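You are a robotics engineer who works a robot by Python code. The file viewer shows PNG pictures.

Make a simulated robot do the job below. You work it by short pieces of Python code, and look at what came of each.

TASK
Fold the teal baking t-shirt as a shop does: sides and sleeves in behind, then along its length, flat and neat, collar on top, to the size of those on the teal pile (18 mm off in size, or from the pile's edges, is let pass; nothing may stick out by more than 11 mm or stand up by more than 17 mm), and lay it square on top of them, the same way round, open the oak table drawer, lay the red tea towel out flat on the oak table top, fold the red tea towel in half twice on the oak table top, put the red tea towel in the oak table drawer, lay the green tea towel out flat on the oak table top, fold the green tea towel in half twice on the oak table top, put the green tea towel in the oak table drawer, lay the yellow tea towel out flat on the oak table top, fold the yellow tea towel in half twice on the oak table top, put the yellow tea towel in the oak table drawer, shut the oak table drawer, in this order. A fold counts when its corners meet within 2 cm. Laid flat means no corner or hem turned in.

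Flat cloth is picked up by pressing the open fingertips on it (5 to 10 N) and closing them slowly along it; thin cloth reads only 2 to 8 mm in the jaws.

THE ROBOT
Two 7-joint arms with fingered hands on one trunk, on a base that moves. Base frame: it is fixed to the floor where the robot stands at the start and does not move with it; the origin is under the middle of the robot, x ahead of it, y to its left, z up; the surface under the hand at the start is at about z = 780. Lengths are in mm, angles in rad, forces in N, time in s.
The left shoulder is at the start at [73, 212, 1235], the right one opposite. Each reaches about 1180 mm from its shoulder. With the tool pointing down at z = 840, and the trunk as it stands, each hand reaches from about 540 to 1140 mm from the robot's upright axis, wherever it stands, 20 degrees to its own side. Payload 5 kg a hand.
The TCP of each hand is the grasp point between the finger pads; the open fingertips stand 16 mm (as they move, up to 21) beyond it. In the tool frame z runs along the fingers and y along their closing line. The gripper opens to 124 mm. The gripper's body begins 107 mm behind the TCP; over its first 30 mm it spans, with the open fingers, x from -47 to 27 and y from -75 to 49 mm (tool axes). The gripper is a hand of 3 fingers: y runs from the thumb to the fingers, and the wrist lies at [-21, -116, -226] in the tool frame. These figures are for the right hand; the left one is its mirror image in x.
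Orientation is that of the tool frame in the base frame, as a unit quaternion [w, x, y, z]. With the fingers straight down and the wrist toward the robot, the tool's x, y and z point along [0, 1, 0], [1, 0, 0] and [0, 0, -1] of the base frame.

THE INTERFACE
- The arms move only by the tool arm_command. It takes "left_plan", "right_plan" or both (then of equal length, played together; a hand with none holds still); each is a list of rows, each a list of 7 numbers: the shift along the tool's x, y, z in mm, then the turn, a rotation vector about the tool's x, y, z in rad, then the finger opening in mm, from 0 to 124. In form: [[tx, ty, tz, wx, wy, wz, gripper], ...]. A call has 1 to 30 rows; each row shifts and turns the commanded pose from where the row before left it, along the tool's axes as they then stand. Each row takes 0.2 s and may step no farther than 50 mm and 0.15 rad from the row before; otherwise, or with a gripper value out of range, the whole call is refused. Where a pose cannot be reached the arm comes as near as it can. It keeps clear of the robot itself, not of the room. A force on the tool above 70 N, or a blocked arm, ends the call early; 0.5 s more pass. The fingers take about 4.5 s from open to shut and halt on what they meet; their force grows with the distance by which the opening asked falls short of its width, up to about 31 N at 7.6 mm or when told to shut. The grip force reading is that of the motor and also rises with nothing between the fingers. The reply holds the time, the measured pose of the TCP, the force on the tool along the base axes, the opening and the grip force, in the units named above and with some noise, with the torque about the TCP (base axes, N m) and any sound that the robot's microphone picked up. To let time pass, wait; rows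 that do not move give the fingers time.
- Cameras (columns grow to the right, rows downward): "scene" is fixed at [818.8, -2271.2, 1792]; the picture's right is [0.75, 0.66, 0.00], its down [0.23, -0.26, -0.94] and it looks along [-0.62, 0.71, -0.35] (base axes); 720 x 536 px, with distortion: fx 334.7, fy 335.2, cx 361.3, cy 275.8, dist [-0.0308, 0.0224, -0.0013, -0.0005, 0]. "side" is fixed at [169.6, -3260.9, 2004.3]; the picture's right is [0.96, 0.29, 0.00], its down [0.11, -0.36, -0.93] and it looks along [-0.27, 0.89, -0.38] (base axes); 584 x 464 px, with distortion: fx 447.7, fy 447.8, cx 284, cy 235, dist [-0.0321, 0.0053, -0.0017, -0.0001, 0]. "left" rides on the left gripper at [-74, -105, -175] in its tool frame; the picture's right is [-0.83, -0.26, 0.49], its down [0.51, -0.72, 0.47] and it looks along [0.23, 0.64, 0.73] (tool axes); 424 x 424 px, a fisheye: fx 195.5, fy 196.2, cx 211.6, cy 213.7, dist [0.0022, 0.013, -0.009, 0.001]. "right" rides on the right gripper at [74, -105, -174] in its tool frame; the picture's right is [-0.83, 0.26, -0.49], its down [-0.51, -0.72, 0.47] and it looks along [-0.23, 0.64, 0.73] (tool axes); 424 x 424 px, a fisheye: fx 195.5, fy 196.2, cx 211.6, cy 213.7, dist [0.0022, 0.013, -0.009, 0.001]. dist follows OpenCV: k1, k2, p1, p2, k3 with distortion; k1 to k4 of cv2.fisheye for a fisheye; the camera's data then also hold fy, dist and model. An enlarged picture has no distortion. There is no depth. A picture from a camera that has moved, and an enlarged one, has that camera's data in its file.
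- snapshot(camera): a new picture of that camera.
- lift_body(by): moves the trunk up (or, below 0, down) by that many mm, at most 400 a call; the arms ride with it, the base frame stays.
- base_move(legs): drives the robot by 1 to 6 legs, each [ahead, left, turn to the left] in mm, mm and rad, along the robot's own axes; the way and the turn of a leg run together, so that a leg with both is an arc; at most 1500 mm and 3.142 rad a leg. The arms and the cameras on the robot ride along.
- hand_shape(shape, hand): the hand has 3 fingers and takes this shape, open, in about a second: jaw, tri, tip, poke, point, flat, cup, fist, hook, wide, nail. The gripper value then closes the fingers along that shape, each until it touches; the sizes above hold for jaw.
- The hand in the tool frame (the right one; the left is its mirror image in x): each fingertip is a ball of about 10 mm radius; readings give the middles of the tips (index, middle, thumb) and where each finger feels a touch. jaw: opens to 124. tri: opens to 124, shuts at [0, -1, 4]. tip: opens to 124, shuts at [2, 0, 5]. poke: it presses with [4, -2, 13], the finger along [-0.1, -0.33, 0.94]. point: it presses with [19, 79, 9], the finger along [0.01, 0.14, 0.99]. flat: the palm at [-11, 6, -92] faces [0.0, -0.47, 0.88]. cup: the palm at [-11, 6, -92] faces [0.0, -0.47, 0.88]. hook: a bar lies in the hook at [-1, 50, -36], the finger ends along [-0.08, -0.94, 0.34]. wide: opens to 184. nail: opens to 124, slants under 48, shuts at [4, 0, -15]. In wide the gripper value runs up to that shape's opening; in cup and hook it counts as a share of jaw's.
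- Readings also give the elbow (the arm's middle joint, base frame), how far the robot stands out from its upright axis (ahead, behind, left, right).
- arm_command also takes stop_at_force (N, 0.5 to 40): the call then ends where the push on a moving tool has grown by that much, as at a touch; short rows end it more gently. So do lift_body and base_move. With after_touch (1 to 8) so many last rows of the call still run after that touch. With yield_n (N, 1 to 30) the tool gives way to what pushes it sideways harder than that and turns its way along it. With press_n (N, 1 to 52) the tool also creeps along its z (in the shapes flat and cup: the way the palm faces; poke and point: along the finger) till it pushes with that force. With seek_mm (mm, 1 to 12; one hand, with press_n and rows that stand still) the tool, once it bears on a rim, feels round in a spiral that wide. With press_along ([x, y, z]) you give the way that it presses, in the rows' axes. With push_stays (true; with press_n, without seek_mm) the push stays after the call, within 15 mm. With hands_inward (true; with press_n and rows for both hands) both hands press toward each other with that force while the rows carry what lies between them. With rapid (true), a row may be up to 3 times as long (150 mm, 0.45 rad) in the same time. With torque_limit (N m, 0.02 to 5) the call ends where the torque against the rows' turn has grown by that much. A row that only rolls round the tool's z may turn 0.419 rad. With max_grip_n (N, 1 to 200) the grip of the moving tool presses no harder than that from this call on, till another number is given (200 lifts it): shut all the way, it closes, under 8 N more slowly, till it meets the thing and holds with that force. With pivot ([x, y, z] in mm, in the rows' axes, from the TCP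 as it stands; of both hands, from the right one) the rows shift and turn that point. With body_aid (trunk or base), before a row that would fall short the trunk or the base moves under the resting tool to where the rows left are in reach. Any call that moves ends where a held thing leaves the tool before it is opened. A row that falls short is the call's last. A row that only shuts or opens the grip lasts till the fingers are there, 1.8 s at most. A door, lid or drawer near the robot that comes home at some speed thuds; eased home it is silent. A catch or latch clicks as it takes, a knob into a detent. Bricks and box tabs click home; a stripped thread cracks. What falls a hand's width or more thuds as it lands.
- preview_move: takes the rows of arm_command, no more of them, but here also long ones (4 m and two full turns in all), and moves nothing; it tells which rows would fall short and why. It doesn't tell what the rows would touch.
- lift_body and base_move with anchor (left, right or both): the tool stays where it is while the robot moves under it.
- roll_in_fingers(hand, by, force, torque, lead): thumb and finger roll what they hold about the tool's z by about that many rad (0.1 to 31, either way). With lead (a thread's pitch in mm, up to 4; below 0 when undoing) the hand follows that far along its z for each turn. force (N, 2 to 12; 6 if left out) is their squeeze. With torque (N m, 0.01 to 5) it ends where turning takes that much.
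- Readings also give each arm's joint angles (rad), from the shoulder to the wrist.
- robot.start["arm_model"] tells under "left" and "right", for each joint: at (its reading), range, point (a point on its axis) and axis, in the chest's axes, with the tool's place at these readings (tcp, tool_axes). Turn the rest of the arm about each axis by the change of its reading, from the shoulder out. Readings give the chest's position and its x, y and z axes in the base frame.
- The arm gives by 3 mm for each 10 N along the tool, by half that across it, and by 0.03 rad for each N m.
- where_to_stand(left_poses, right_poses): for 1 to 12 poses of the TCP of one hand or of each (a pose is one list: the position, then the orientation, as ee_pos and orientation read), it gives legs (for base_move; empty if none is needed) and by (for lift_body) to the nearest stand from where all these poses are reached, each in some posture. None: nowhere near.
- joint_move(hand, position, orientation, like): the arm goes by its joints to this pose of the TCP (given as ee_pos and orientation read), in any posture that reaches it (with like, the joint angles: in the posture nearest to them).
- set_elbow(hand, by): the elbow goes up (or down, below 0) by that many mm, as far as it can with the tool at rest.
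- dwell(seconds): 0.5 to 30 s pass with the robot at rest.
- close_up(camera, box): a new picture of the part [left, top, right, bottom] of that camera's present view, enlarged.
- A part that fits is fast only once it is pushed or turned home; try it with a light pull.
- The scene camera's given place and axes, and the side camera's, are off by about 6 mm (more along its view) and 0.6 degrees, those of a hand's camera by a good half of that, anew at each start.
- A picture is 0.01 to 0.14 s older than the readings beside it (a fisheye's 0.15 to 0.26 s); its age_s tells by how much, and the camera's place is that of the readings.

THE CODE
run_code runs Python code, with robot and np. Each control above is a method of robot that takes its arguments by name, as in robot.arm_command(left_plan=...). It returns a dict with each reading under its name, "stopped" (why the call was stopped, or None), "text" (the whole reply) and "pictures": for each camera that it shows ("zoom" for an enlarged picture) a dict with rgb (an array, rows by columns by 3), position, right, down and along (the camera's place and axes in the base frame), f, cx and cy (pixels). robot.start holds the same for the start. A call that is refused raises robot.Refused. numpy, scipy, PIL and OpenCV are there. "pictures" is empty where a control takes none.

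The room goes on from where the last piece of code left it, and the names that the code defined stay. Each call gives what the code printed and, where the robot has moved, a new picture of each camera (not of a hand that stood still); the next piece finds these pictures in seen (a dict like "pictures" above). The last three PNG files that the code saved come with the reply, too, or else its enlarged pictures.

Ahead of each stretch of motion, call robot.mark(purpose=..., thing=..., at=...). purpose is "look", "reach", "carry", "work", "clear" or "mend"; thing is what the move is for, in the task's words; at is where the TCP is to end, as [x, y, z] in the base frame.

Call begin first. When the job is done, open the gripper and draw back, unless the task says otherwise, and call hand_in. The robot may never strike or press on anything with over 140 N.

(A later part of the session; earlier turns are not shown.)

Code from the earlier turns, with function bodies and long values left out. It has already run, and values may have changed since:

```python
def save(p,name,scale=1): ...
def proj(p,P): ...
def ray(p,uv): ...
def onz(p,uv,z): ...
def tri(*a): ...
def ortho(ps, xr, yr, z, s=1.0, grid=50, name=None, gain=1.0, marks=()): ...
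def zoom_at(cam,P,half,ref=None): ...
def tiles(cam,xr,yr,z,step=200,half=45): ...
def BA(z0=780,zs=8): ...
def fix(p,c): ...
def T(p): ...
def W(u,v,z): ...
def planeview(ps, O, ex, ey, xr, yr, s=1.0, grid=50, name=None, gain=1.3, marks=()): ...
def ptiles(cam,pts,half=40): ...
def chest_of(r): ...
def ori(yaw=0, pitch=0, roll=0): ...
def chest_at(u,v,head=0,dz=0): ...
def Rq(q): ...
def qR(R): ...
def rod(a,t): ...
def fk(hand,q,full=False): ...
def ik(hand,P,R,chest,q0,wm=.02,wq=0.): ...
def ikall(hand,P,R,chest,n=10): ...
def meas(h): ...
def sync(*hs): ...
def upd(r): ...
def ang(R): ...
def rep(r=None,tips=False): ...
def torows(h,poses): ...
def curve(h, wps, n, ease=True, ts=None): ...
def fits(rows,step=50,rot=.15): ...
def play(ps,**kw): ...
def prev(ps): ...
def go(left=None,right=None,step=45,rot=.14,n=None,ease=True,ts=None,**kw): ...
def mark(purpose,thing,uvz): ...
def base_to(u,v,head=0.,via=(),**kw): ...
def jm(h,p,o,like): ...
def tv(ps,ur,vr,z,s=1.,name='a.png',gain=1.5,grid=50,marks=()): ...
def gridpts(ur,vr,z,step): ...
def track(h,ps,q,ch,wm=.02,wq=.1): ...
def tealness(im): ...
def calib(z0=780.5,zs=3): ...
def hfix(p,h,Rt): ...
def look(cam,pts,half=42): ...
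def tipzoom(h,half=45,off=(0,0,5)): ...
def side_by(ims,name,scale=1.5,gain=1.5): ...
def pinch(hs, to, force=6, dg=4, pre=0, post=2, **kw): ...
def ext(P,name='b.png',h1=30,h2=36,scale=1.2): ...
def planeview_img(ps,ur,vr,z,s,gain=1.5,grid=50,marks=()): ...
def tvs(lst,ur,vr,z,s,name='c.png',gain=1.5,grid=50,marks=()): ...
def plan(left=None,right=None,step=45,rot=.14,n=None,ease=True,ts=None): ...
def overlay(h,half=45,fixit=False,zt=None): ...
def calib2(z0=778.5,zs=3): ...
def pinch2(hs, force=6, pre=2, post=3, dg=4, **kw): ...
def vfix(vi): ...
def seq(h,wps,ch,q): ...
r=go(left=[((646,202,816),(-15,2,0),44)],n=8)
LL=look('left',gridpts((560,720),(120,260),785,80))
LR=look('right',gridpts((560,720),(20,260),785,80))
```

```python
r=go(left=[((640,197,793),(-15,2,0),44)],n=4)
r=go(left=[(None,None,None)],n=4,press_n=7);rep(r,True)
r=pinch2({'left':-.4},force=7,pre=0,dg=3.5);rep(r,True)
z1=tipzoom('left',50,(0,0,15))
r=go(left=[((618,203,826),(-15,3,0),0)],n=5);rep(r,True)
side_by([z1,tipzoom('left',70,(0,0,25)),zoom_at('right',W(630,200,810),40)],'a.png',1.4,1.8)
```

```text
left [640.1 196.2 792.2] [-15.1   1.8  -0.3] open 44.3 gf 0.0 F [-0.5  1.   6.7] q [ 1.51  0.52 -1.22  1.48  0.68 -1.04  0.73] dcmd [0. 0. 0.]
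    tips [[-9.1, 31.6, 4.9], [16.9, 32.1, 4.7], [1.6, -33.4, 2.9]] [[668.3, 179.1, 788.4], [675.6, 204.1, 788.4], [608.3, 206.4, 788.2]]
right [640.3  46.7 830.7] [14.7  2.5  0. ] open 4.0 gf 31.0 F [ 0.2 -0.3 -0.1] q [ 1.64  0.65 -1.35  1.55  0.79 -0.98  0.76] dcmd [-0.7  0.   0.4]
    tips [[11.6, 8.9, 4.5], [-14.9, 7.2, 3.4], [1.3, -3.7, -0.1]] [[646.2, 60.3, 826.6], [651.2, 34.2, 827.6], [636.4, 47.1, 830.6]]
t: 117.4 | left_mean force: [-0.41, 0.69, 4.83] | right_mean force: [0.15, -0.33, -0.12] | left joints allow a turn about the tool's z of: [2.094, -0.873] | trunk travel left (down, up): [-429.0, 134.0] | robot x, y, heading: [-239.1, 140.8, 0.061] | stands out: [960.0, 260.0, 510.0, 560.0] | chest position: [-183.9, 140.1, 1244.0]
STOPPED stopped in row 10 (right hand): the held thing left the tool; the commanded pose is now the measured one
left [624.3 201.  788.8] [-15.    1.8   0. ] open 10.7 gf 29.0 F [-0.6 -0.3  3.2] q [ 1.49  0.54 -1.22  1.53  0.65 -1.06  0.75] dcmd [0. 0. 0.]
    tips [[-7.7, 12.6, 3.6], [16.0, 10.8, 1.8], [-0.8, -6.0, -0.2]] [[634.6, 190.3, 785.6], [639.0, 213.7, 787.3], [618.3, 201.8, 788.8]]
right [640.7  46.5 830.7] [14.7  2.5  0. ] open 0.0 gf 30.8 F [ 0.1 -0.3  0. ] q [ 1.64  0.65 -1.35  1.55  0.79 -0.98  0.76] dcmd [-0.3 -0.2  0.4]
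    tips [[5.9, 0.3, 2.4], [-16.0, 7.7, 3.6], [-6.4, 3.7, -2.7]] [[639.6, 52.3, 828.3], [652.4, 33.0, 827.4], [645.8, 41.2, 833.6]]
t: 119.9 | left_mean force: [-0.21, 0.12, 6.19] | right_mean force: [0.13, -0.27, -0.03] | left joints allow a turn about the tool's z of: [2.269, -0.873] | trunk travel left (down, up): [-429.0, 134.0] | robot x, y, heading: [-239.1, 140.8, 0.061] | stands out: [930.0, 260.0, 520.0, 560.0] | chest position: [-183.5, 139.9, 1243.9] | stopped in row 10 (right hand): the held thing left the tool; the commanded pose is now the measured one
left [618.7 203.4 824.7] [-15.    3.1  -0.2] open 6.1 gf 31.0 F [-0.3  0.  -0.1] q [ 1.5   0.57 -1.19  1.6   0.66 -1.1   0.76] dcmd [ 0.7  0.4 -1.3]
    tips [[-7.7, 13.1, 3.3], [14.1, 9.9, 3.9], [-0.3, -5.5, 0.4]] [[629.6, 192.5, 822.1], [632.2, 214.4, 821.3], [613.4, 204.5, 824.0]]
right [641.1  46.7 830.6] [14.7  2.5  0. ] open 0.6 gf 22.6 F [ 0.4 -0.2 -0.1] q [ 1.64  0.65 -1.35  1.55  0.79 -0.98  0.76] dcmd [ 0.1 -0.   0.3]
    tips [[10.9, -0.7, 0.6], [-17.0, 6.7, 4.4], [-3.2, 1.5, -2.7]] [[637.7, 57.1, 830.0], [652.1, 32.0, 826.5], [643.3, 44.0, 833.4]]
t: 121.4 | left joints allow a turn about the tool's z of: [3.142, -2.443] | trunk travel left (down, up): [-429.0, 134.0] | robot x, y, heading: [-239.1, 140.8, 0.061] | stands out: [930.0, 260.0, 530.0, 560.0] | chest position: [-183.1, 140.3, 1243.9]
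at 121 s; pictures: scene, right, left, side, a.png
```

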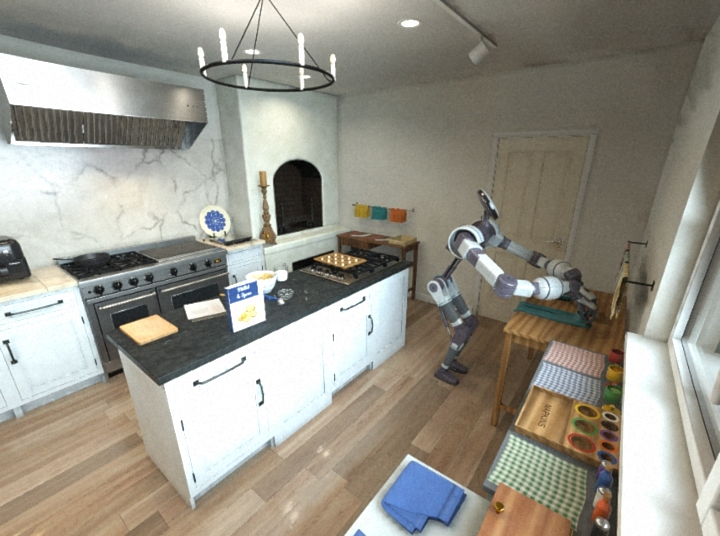

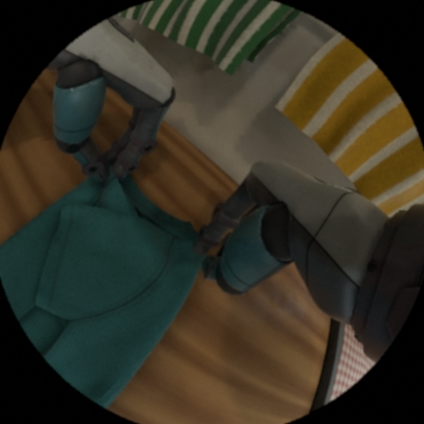

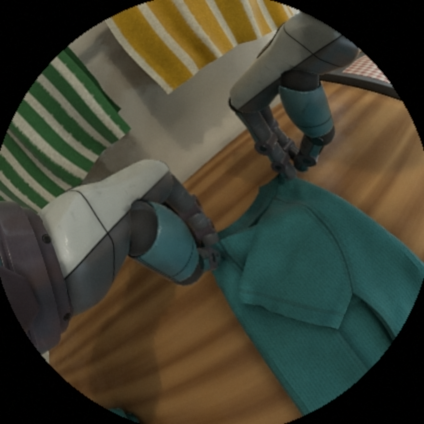

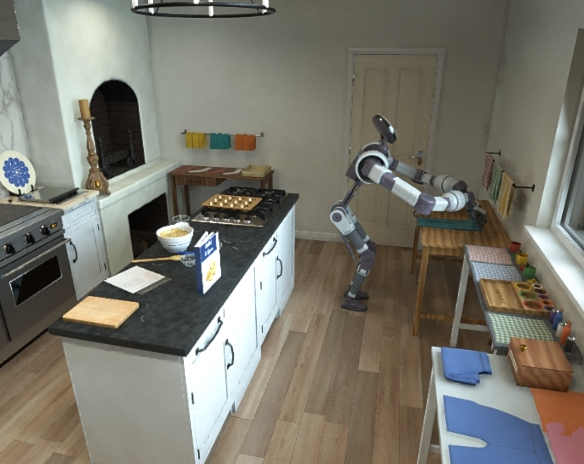

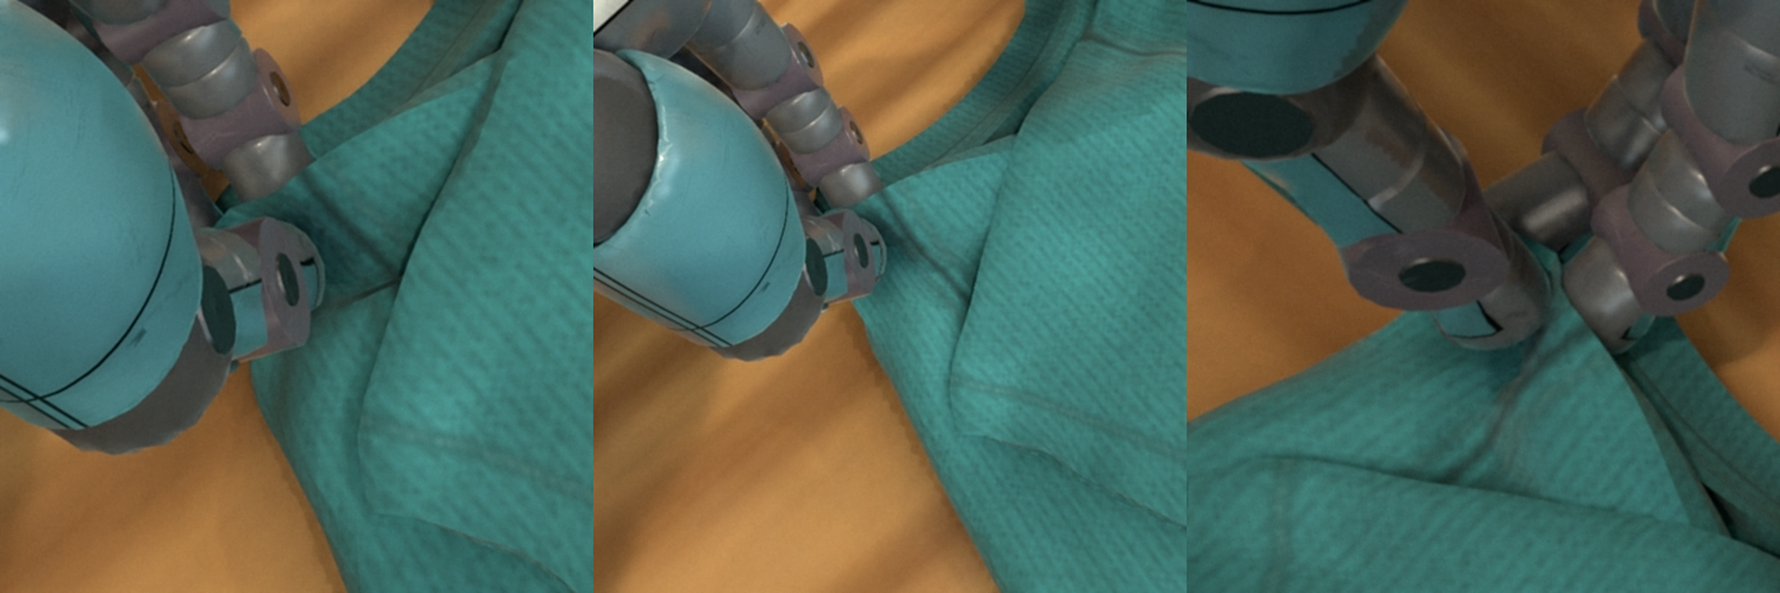

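```python
sync('right')
mark('mend','teal baking t-shirt',(650,50,820))
r=go(right=[((652,48,824),(15,2,0),44)],n=9);rep(r,True)
LL=look('left',gridpts((560,720),(0,160),785,80));LR=look('right',gridpts((560,720),(0,160),785,80))
side_by([planeview_img(LL,(540,720),(0,160),780,4,1.6,10),planeview_img(LR,(540,720),(-10,150),787,4,1.8,10)],'a.png',1,1)
a,b=ext((600,100,800),h1=24,h2=22)
```

```text
left [618.7 203.4 824.8] [-15.    3.1  -0.2] open 6.1 gf 30.3 F [-0.3 -0.1 -0.2] q [ 1.5   0.57 -1.19  1.6   0.66 -1.1   0.76] dcmd [ 0.7  0.4 -1.2]
    tips [[-7.7, 13.1, 3.3], [14.1, 9.9, 3.9], [-0.3, -5.5, 0.4]] [[629.6, 192.5, 822.2], [632.2, 214.4, 821.4], [613.4, 204.5, 824.1]]
right [651.5  47.6 823.5] [14.9  2.  -0.2] open 42.1 gf 0.0 F [ 0.1 -0.3 -0.1] q [ 1.64  0.62 -1.35  1.5   0.8  -0.98  0.74] dcmd [-0.5 -0.4 -0.5]
    tips [[8.9, 31.5, 4.5], [-15.3, 31.6, 5.0], [0.1, -33.3, 3.6]] [[679.8, 64.3, 820.1], [686.1, 40.9, 819.7], [619.4, 39.2, 818.7]]
t: 124.0 | right joints allow a turn about the tool's z of: [2.793, -2.094] | trunk travel left (down, up): [-429.0, 134.0] | robot x, y, heading: [-239.1, 140.8, 0.061] | stands out: [960.0, 260.0, 530.0, 550.0] | chest position: [-183.0, 140.2, 1243.9]
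at 124 s; pictures: scene, right, side, a.png, b.png
```

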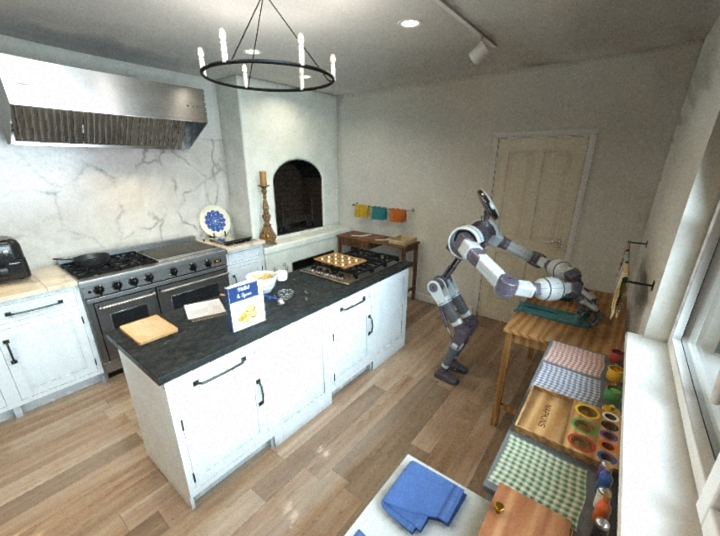

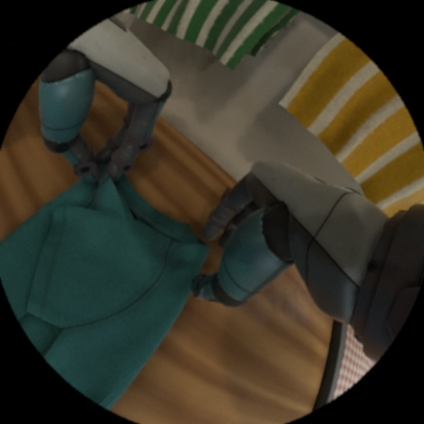

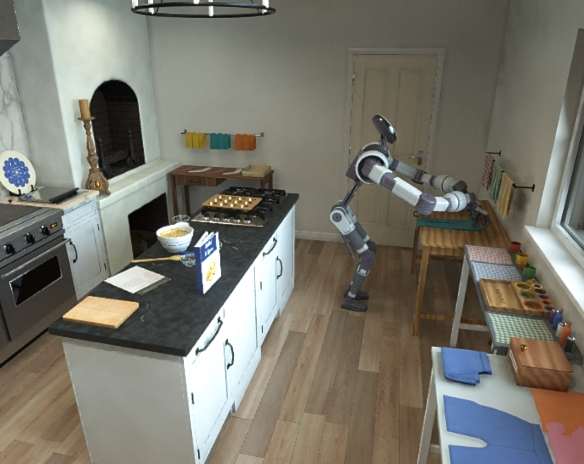

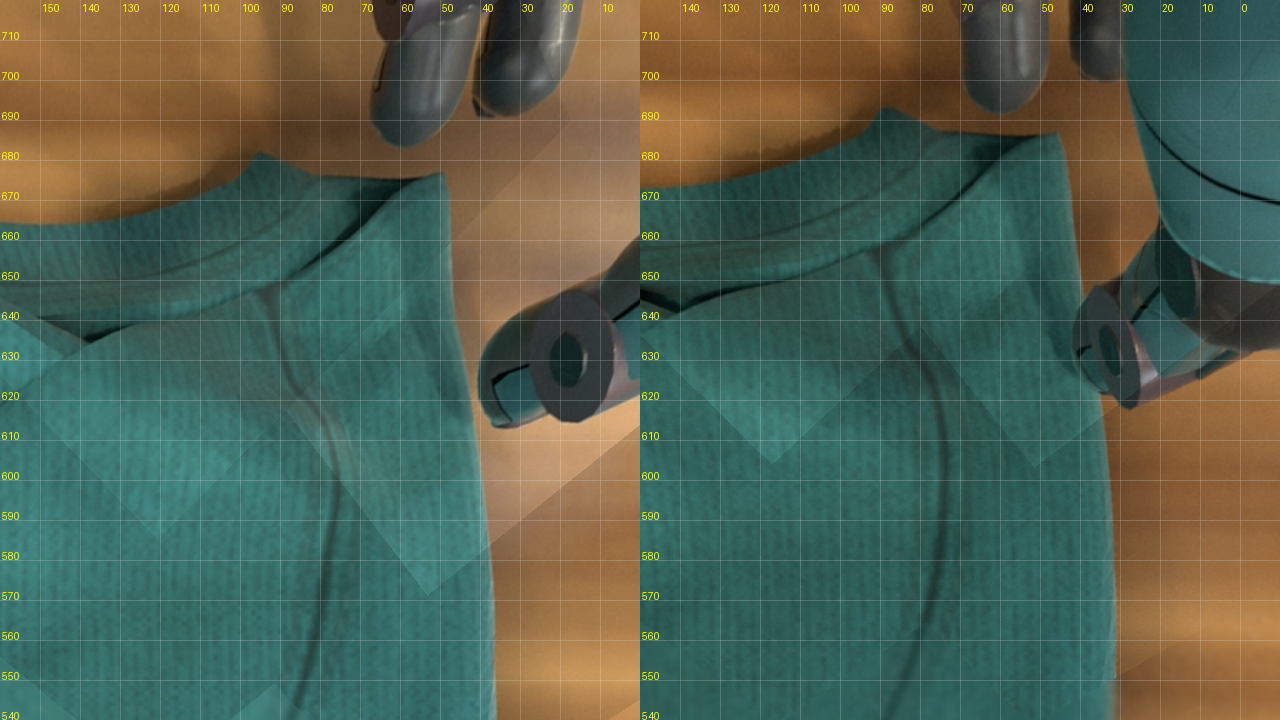

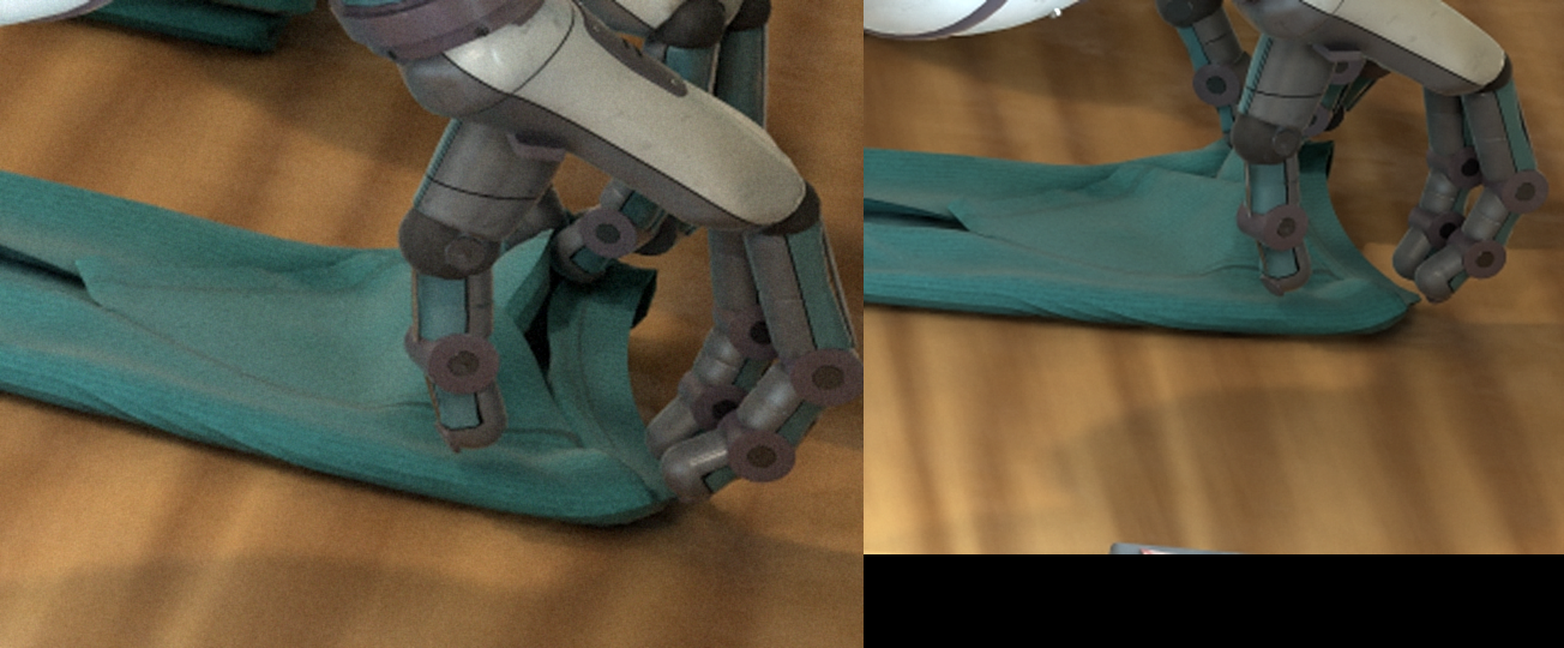

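```python
ps=plan(right=[((657,58,816),(17,2,0),44),((656,59,801),None,44)],n=5);prev(ps);r=play(ps)
r=go(right=[(None,None,None)],n=4,press_n=7);rep(r,True)
z0=tipzoom('right',50,(0,0,15))
r=pinch2({'right':-.45},force=7,pre=0,dg=3.5,max_grip_n=16);rep(r,True)
z1=tipzoom('right',50,(0,0,15))
r=go(right=[((630,48,834),(15,3,0),0)],n=5);rep(r,True)
side_by([z0,z1,tipzoom('right',70,(0,0,25)),zoom_at('left',W(625,60,810),40)],'a.png',1.1,1.8)
a,b=ext((600,100,800),h1=24,h2=22)
```

```text
5 rows: every row is in reach
right fingertips at the last pose, as now bent (base frame): [[677.0, 117.0, 797.0], [686.0, 94.0, 797.0], [620.0, 86.0, 796.0]]
left [618.3 203.3 825.2] [-15.    3.1  -0.2] open 5.4 gf 31.1 F [-0.2 -0.2 -0.1] q [ 1.5   0.57 -1.19  1.6   0.66 -1.1   0.76] dcmd [ 0.3  0.3 -0.8]
    tips [[-8.6, 12.1, 4.3], [15.9, 8.7, 3.3], [-0.3, -5.5, 0.4]] [[628.0, 191.8, 821.6], [631.0, 216.3, 822.3], [613.0, 204.4, 824.5]]
right [655.9  59.5 802.8] [17.   1.7 -0.2] open 42.9 gf 0.1 F [ 0.9 -1.2  7. ] q [ 1.62  0.59 -1.36  1.45  0.82 -0.94  0.69] dcmd [0. 0. 0.]
    tips [[8.9, 31.5, 4.5], [-15.3, 31.6, 5.0], [-0.3, -33.0, 3.2]] [[683.5, 77.2, 799.2], [690.7, 54.1, 798.8], [624.5, 49.5, 798.6]]
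t: 126.4 | left_mean force: [-0.28, 0.0, -0.11] | right_mean force: [0.65, -0.75, 6.64] | right joints allow a turn about the tool's z of: [1.745, -1.92] | trunk travel left (down, up): [-429.0, 134.0] | robot x, y, heading: [-239.1, 140.8, 0.061] | stands out: [960.0, 260.0, 530.0, 540.0] | chest position: [-183.6, 140.2, 1244.0]
left [618.4 203.5 825.6] [-15.    3.1  -0.2] open 1.9 gf 31.0 F [-0.  -0.3  0.1] q [ 1.5   0.57 -1.19  1.6   0.66 -1.1   0.76] dcmd [ 0.4  0.5 -0.4]
    tips [[-9.8, 11.5, 5.4], [15.1, 8.7, 2.8], [-1.0, -4.3, 2.2]] [[627.2, 191.0, 820.9], [630.8, 215.8, 823.2], [614.1, 203.6, 823.2]]
right [639.6  54.6 800. ] [16.9  2.2 -0.1] open 9.9 gf 15.8 F [1.6 0.7 7.7] q [ 1.6   0.62 -1.35  1.51  0.78 -0.94  0.72] dcmd [0. 0. 0.]
    tips [[7.3, 13.2, 4.1], [-15.5, 11.8, 2.9], [1.3, -7.1, 1.2]] [[650.2, 65.5, 796.4], [655.5, 43.2, 797.6], [632.5, 53.8, 798.5]]
t: 129.5 | left_mean force: [-0.13, -0.3, 0.08] | right_mean force: [1.9, 0.79, 7.9] | right joints allow a turn about the tool's z of: [2.793, -2.094] | trunk travel left (down, up): [-429.0, 134.0] | robot x, y, heading: [-239.1, 140.8, 0.061] | stands out: [930.0, 260.0, 530.0, 550.0] | chest position: [-183.7, 140.4, 1244.0]
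left [619.  203.5 825.2] [-15.    3.1  -0.2] open 1.9 gf 31.1 F [-0.1 -0.3  0.2] q [ 1.5   0.57 -1.19  1.6   0.66 -1.1   0.76] dcmd [ 1.   0.5 -0.8]
    tips [[-9.8, 11.5, 5.4], [14.8, 7.6, 3.6], [-1.0, -4.3, 2.2]] [[627.8, 190.9, 820.5], [630.3, 215.7, 822.0], [614.7, 203.6, 822.8]]
right [629.7  47.5 829.6] [15.3  2.5 -0. ] open 6.4 gf 16.4 F [ 0.2  0.3 -0.2] q [ 1.61  0.66 -1.32  1.58  0.78 -1.    0.76] dcmd [-0.3 -0.5 -4.4]
    tips [[7.3, 12.0, 4.7], [-15.3, 8.7, 2.8], [1.2, -7.6, 2.3]] [[639.5, 57.7, 825.4], [642.2, 35.0, 827.2], [622.1, 46.6, 827.0]]
t: 131.0 | right joints allow a turn about the tool's z of: [2.618, -3.142] | trunk travel left (down, up): [-429.0, 134.0] | robot x, y, heading: [-239.1, 140.8, 0.061] | stands out: [920.0, 260.0, 530.0, 570.0] | chest position: [-183.0, 140.4, 1244.1]
at 131 s; pictures: scene, right, left, side, a.png, b.png
```

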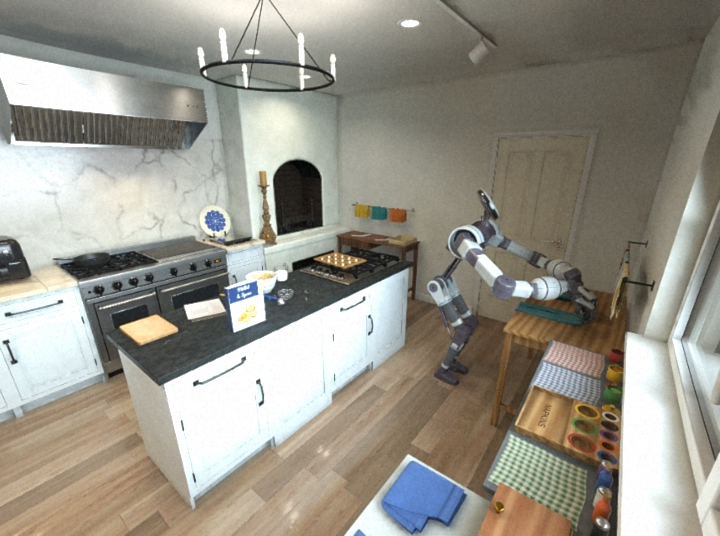

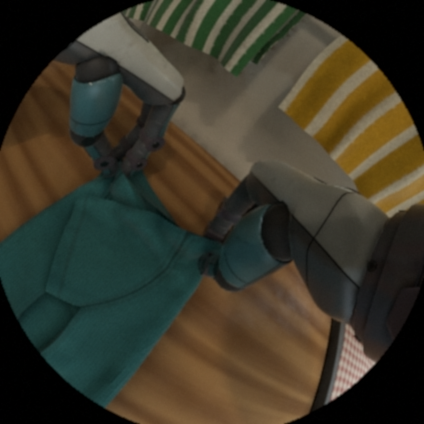

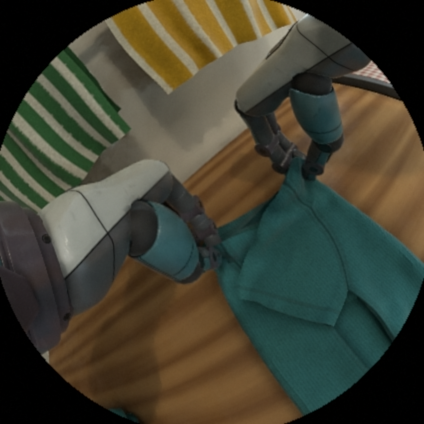

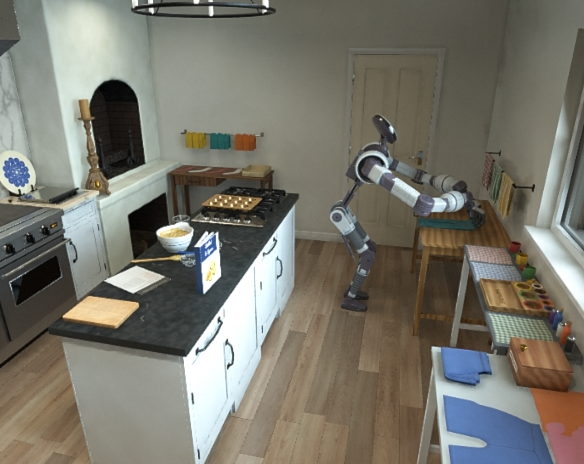

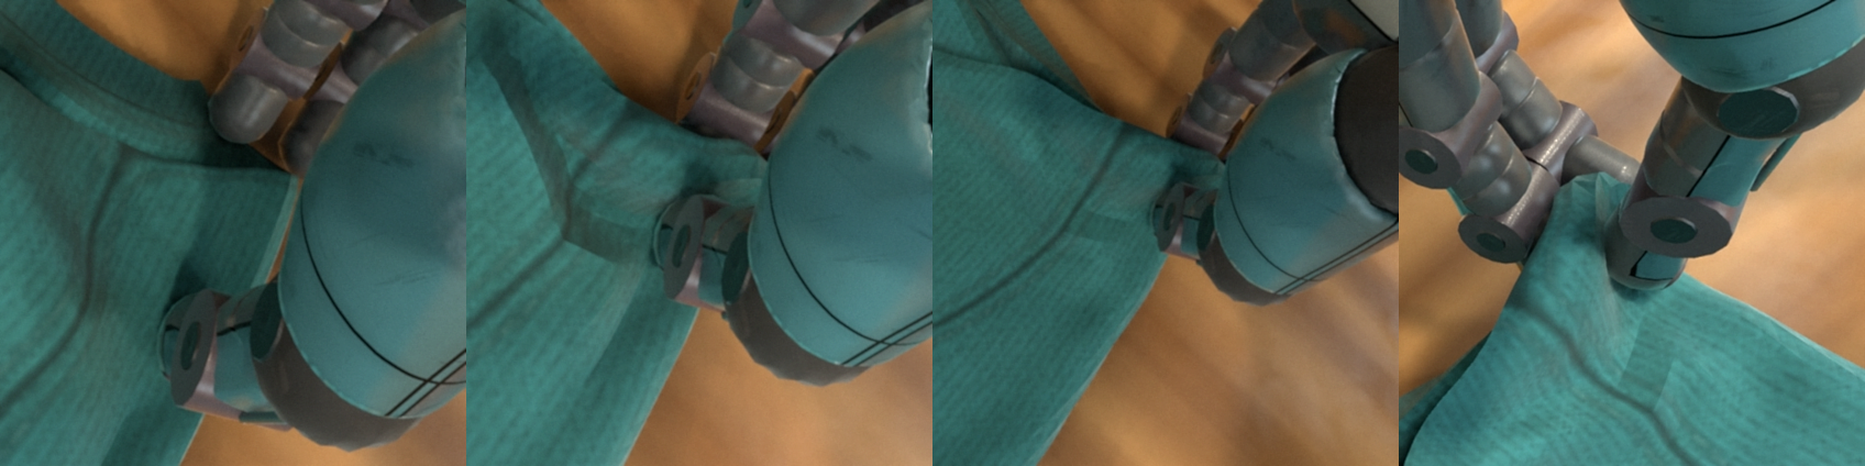

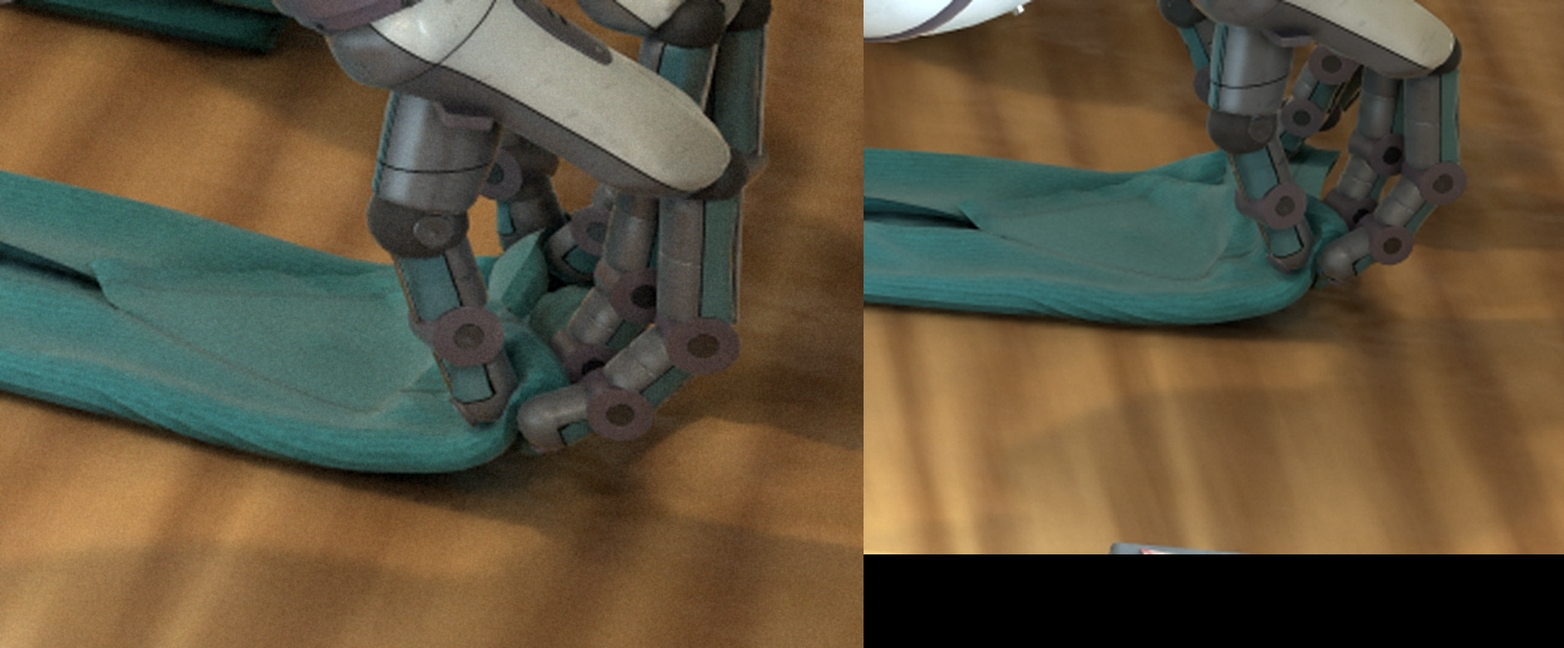

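```python
side_by([zoom_at('right',W(622,195,822),26),tipzoom('left',35,(0,0,10))],'a.png',2,2.0)
```

```text
at 131 s; pictures: a.png
```

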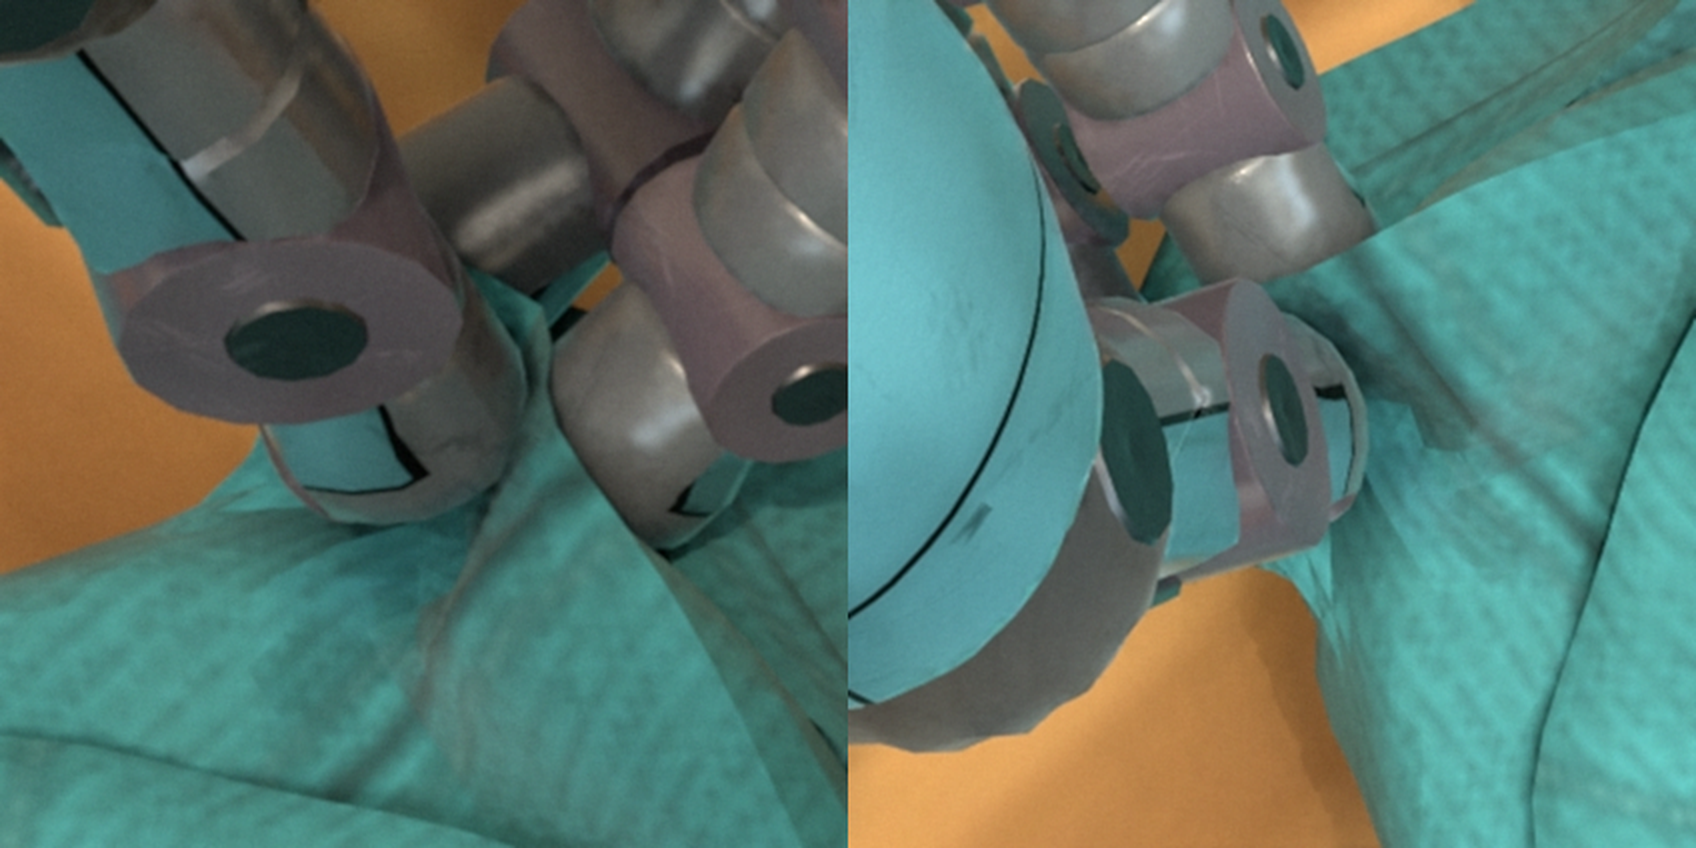

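```python
sync()
mark('mend','teal baking t-shirt',(648,198,820))
r=go(left=[((624,203,812),None,0),((630,202,808),None,24),((636,201,812),None,44),((646,199,822),(-16,2,0),44)],n=12,ts=[0,3,6,9,12],ease=False,max_grip_n=16);rep(r,True)
LL=look('left',gridpts((560,720),(120,260),785,80));LR=look('right',gridpts((560,720),(20,260),785,80))
side_by([planeview_img(LL,(540,720),(100,260),780,4,1.6,10),planeview_img(LR,(540,720),(20,260),787,4,1.8,10)],'a.png',1,1)
a,b=ext((600,170,800),h1=24,h2=22)
```

```text
left [645.8 198.6 821.7] [-16.1   1.9  -0. ] open 42.6 gf 0.2 F [-0.1  0.2  0.3] q [ 1.53  0.52 -1.18  1.49  0.71 -1.08  0.68] dcmd [-0.2 -0.4 -0.3]
    tips [[-8.8, 31.8, 4.9], [15.5, 31.9, 4.7], [-0.2, -32.9, 4.1]] [[674.1, 181.3, 817.9], [680.9, 204.6, 818.0], [614.3, 207.5, 816.5]]
right [629.7  47.4 829.2] [15.3  2.5 -0.1] open 4.6 gf 15.8 F [ 0.2 -0.2 -0.1] q [ 1.61  0.66 -1.32  1.58  0.78 -1.    0.76] dcmd [ 0.1 -0.1 -0.4]
    tips [[9.2, 11.0, 5.2], [-15.3, 8.7, 2.8], [1.2, -7.6, 2.3]] [[638.1, 59.2, 824.5], [642.3, 34.9, 826.8], [622.2, 46.5, 826.6]]
t: 134.1 | left joints allow a turn about the tool's z of: [2.094, -2.618] | trunk travel left (down, up): [-429.0, 134.0] | robot x, y, heading: [-239.1, 140.8, 0.061] | stands out: [960.0, 260.0, 510.0, 570.0] | chest position: [-183.0, 140.2, 1244.1]
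at 134 s; pictures: scene, left, side, a.png, b.png
```

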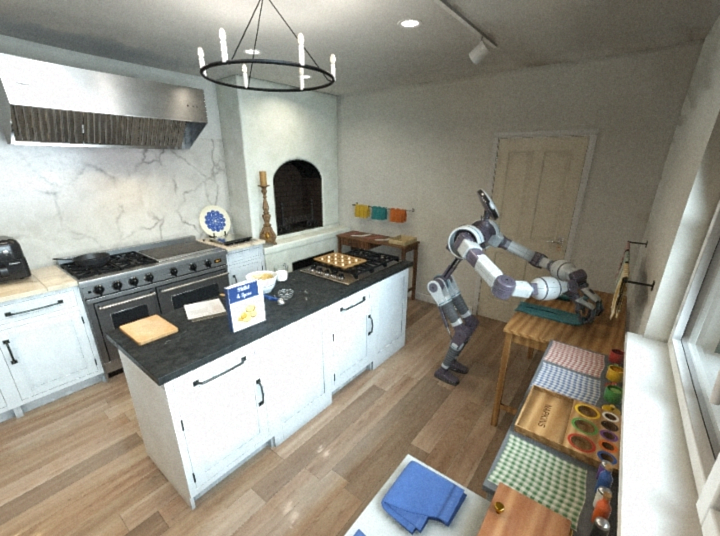

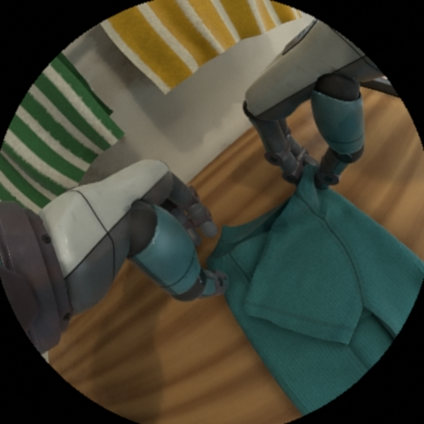

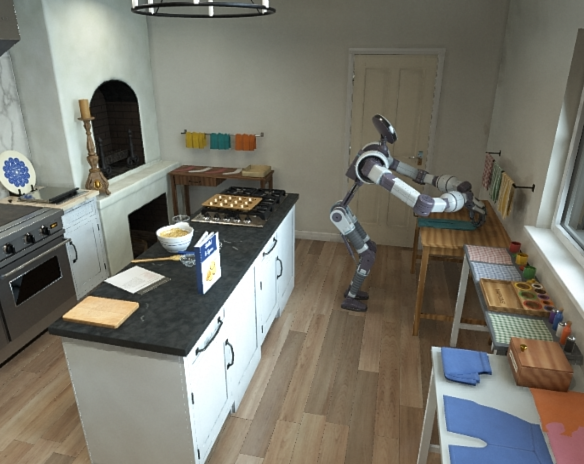

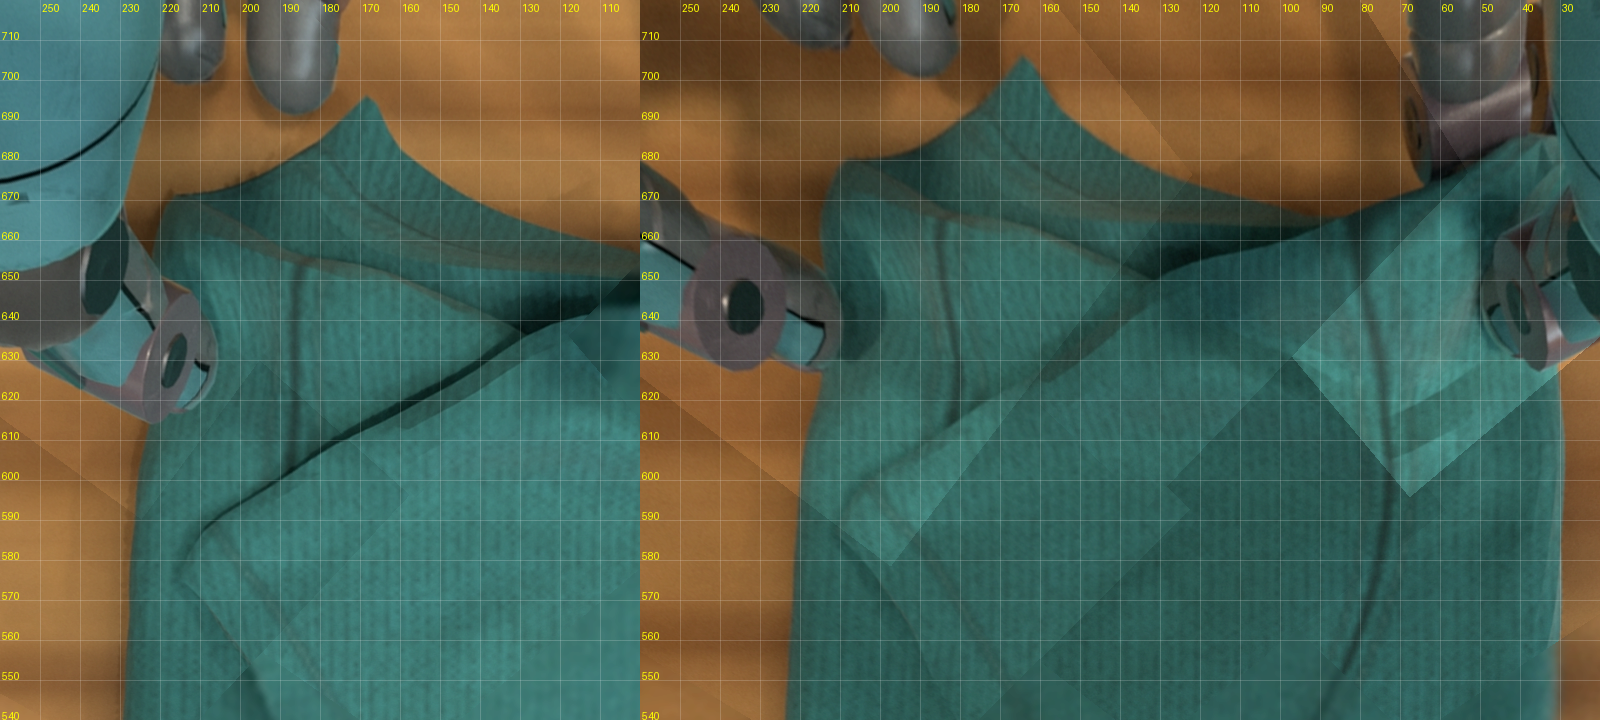

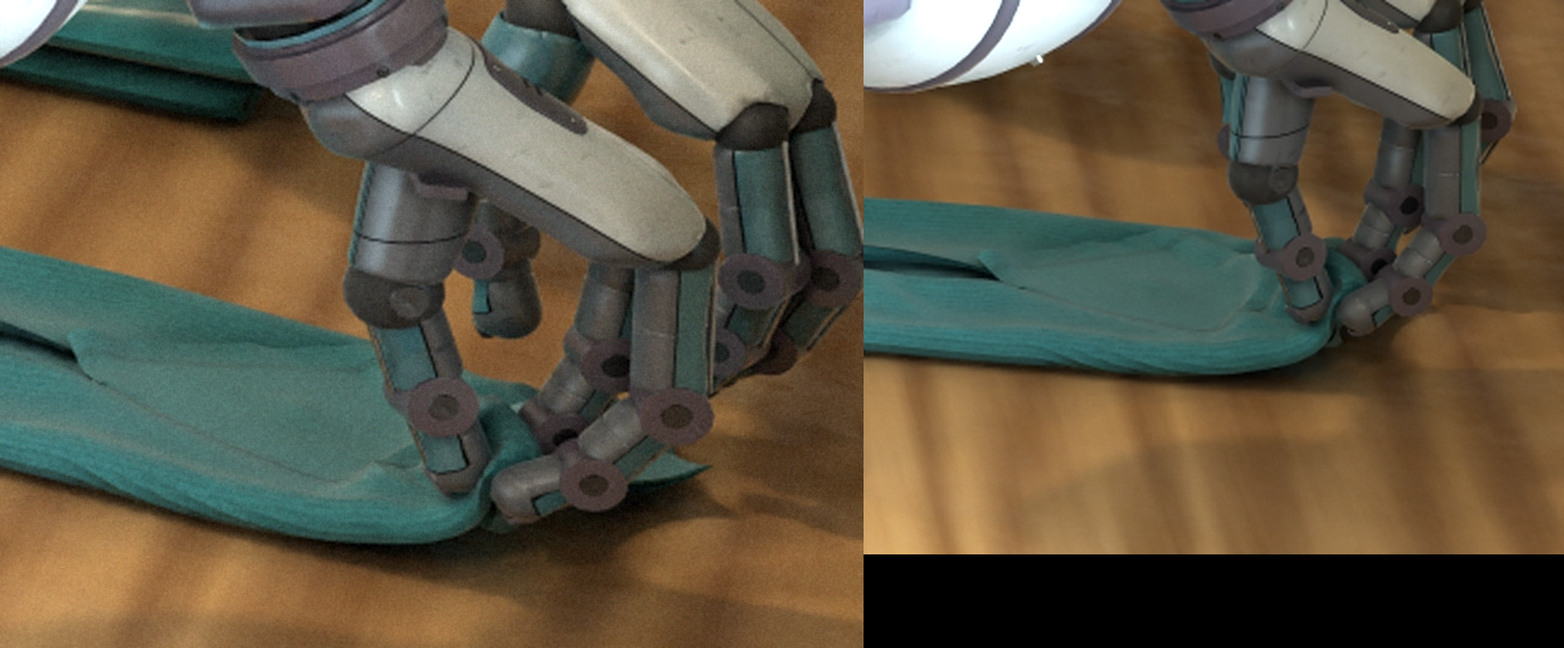

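```python
ps=plan(left=[((659,201,814),(-13,2,0),52),((657,201,793),None,52)],n=5);prev(ps);r=play(ps)
r=go(left=[(None,None,None)],n=3,press_n=7);rep(r,True)
z0=tipzoom('left',50,(0,0,15))
r=pinch2({'left':-.47},force=7,pre=0,dg=4,post=2,max_grip_n=16);rep(r,True)
z1=tipzoom('left',50,(0,0,15))
r=go(left=[((620,206,826),(-15,3,0),0)],n=4);rep(r,True)
side_by([z0,z1,zoom_at('right',W(622,195,822),32),zoom_at('left',W(625,60,822),32)],'a.png',1.1,1.8)
```

```text
5 rows: every row is in reach
left fingertips at the last pose, as now bent (base frame): [[674.0, 225.0, 789.0], [678.0, 249.0, 789.0], [612.0, 244.0, 788.0]]
left [657.2 200.5 791.6] [-13.3   1.8  -0. ] open 51.5 gf 0.1 F [-0.4 -0.1  6.5] q [ 1.51  0.49 -1.2   1.42  0.66 -1.05  0.72] dcmd [0. 0. 0.]
    tips [[-9.5, 34.8, 4.7], [15.6, 34.7, 5.0], [0.1, -36.5, 3.4]] [[689.0, 183.2, 788.0], [694.7, 207.7, 787.7], [621.9, 209.0, 787.1]]
right [629.1  47.4 829.6] [15.3  2.6 -0.1] open 4.6 gf 15.7 F [ 0.4 -0.1 -0.2] q [ 1.61  0.66 -1.33  1.58  0.78 -1.    0.76] dcmd [-0.5 -0.1  0. ]
    tips [[9.2, 11.0, 5.2], [-15.3, 8.7, 2.8], [1.2, -7.6, 2.3]] [[637.6, 59.2, 824.9], [641.7, 35.0, 827.2], [621.6, 46.6, 827.0]]
t: 136.1 | left_mean force: [-0.3, -0.07, 4.35] | right_mean force: [0.32, -0.15, -0.1] | left joints allow a turn about the tool's z of: [1.92, -2.269] | trunk travel left (down, up): [-429.0, 134.0] | robot x, y, heading: [-239.1, 140.8, 0.061] | stands out: [970.0, 260.0, 500.0, 560.0] | chest position: [-183.9, 140.0, 1245.1]
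left [635.4 204.6 788.3] [-13.3   2.1  -0.1] open 9.8 gf 15.9 F [ 1.4 -1.3  8.2] q [ 1.48  0.52 -1.19  1.5   0.64 -1.06  0.75] dcmd [0. 0. 0.]
    tips [[-7.6, 15.0, 5.1], [15.9, 10.8, 3.2], [-1.3, -5.7, 0.7]] [[648.5, 193.7, 783.8], [649.7, 217.6, 785.5], [629.6, 204.6, 787.4]]
right [628.8  47.3 829.8] [15.3  2.5 -0. ] open 4.6 gf 16.3 F [ 0.4 -0.  -0.1] q [ 1.61  0.66 -1.33  1.58  0.78 -1.    0.76] dcmd [-0.8 -0.2  0.2]
    tips [[9.2, 11.0, 5.2], [-15.3, 8.7, 2.8], [1.2, -7.6, 2.3]] [[637.2, 59.1, 825.1], [641.4, 34.9, 827.4], [621.3, 46.5, 827.2]]
t: 139.2 | left_mean force: [1.48, -0.97, 7.78] | right_mean force: [0.36, -0.04, -0.2] | left joints allow a turn about the tool's z of: [2.269, -2.618] | trunk travel left (down, up): [-429.0, 134.0] | robot x, y, heading: [-239.1, 140.8, 0.061] | stands out: [940.0, 260.0, 510.0, 560.0] | chest position: [-184.0, 139.9, 1245.1]
left [619.8 207.  822.2] [-14.6   2.7   0.2] open 7.7 gf 16.5 F [ 0.2 -0.6  0.2] q [ 1.49  0.56 -1.17  1.59  0.65 -1.12  0.75] dcmd [-0.2  1.  -3.8]
    tips [[-9.7, 13.3, 4.8], [14.7, 9.5, 2.6], [-1.8, -6.9, 1.3]] [[630.4, 194.2, 818.0], [632.8, 218.8, 820.1], [612.7, 207.0, 820.6]]
right [629.3  47.3 829.5] [15.3  2.5 -0. ] open 4.6 gf 15.2 F [ 0.2 -0.2 -0.2] q [ 1.61  0.66 -1.33  1.58  0.78 -1.    0.76] dcmd [-0.3 -0.2 -0.1]
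    tips [[9.2, 11.0, 5.2], [-15.3, 8.7, 2.8], [1.2, -7.6, 2.3]] [[637.7, 59.1, 824.8], [641.9, 34.9, 827.1], [621.8, 46.5, 826.9]]
t: 140.5 | left joints allow a turn about the tool's z of: [3.142, -2.618] | trunk travel left (down, up): [-430.0, 133.0] | robot x, y, heading: [-239.1, 140.8, 0.061] | stands out: [920.0, 260.0, 530.0, 560.0] | chest position: [-183.1, 140.2, 1244.8]
at 141 s; pictures: scene, left, side, a.png
```

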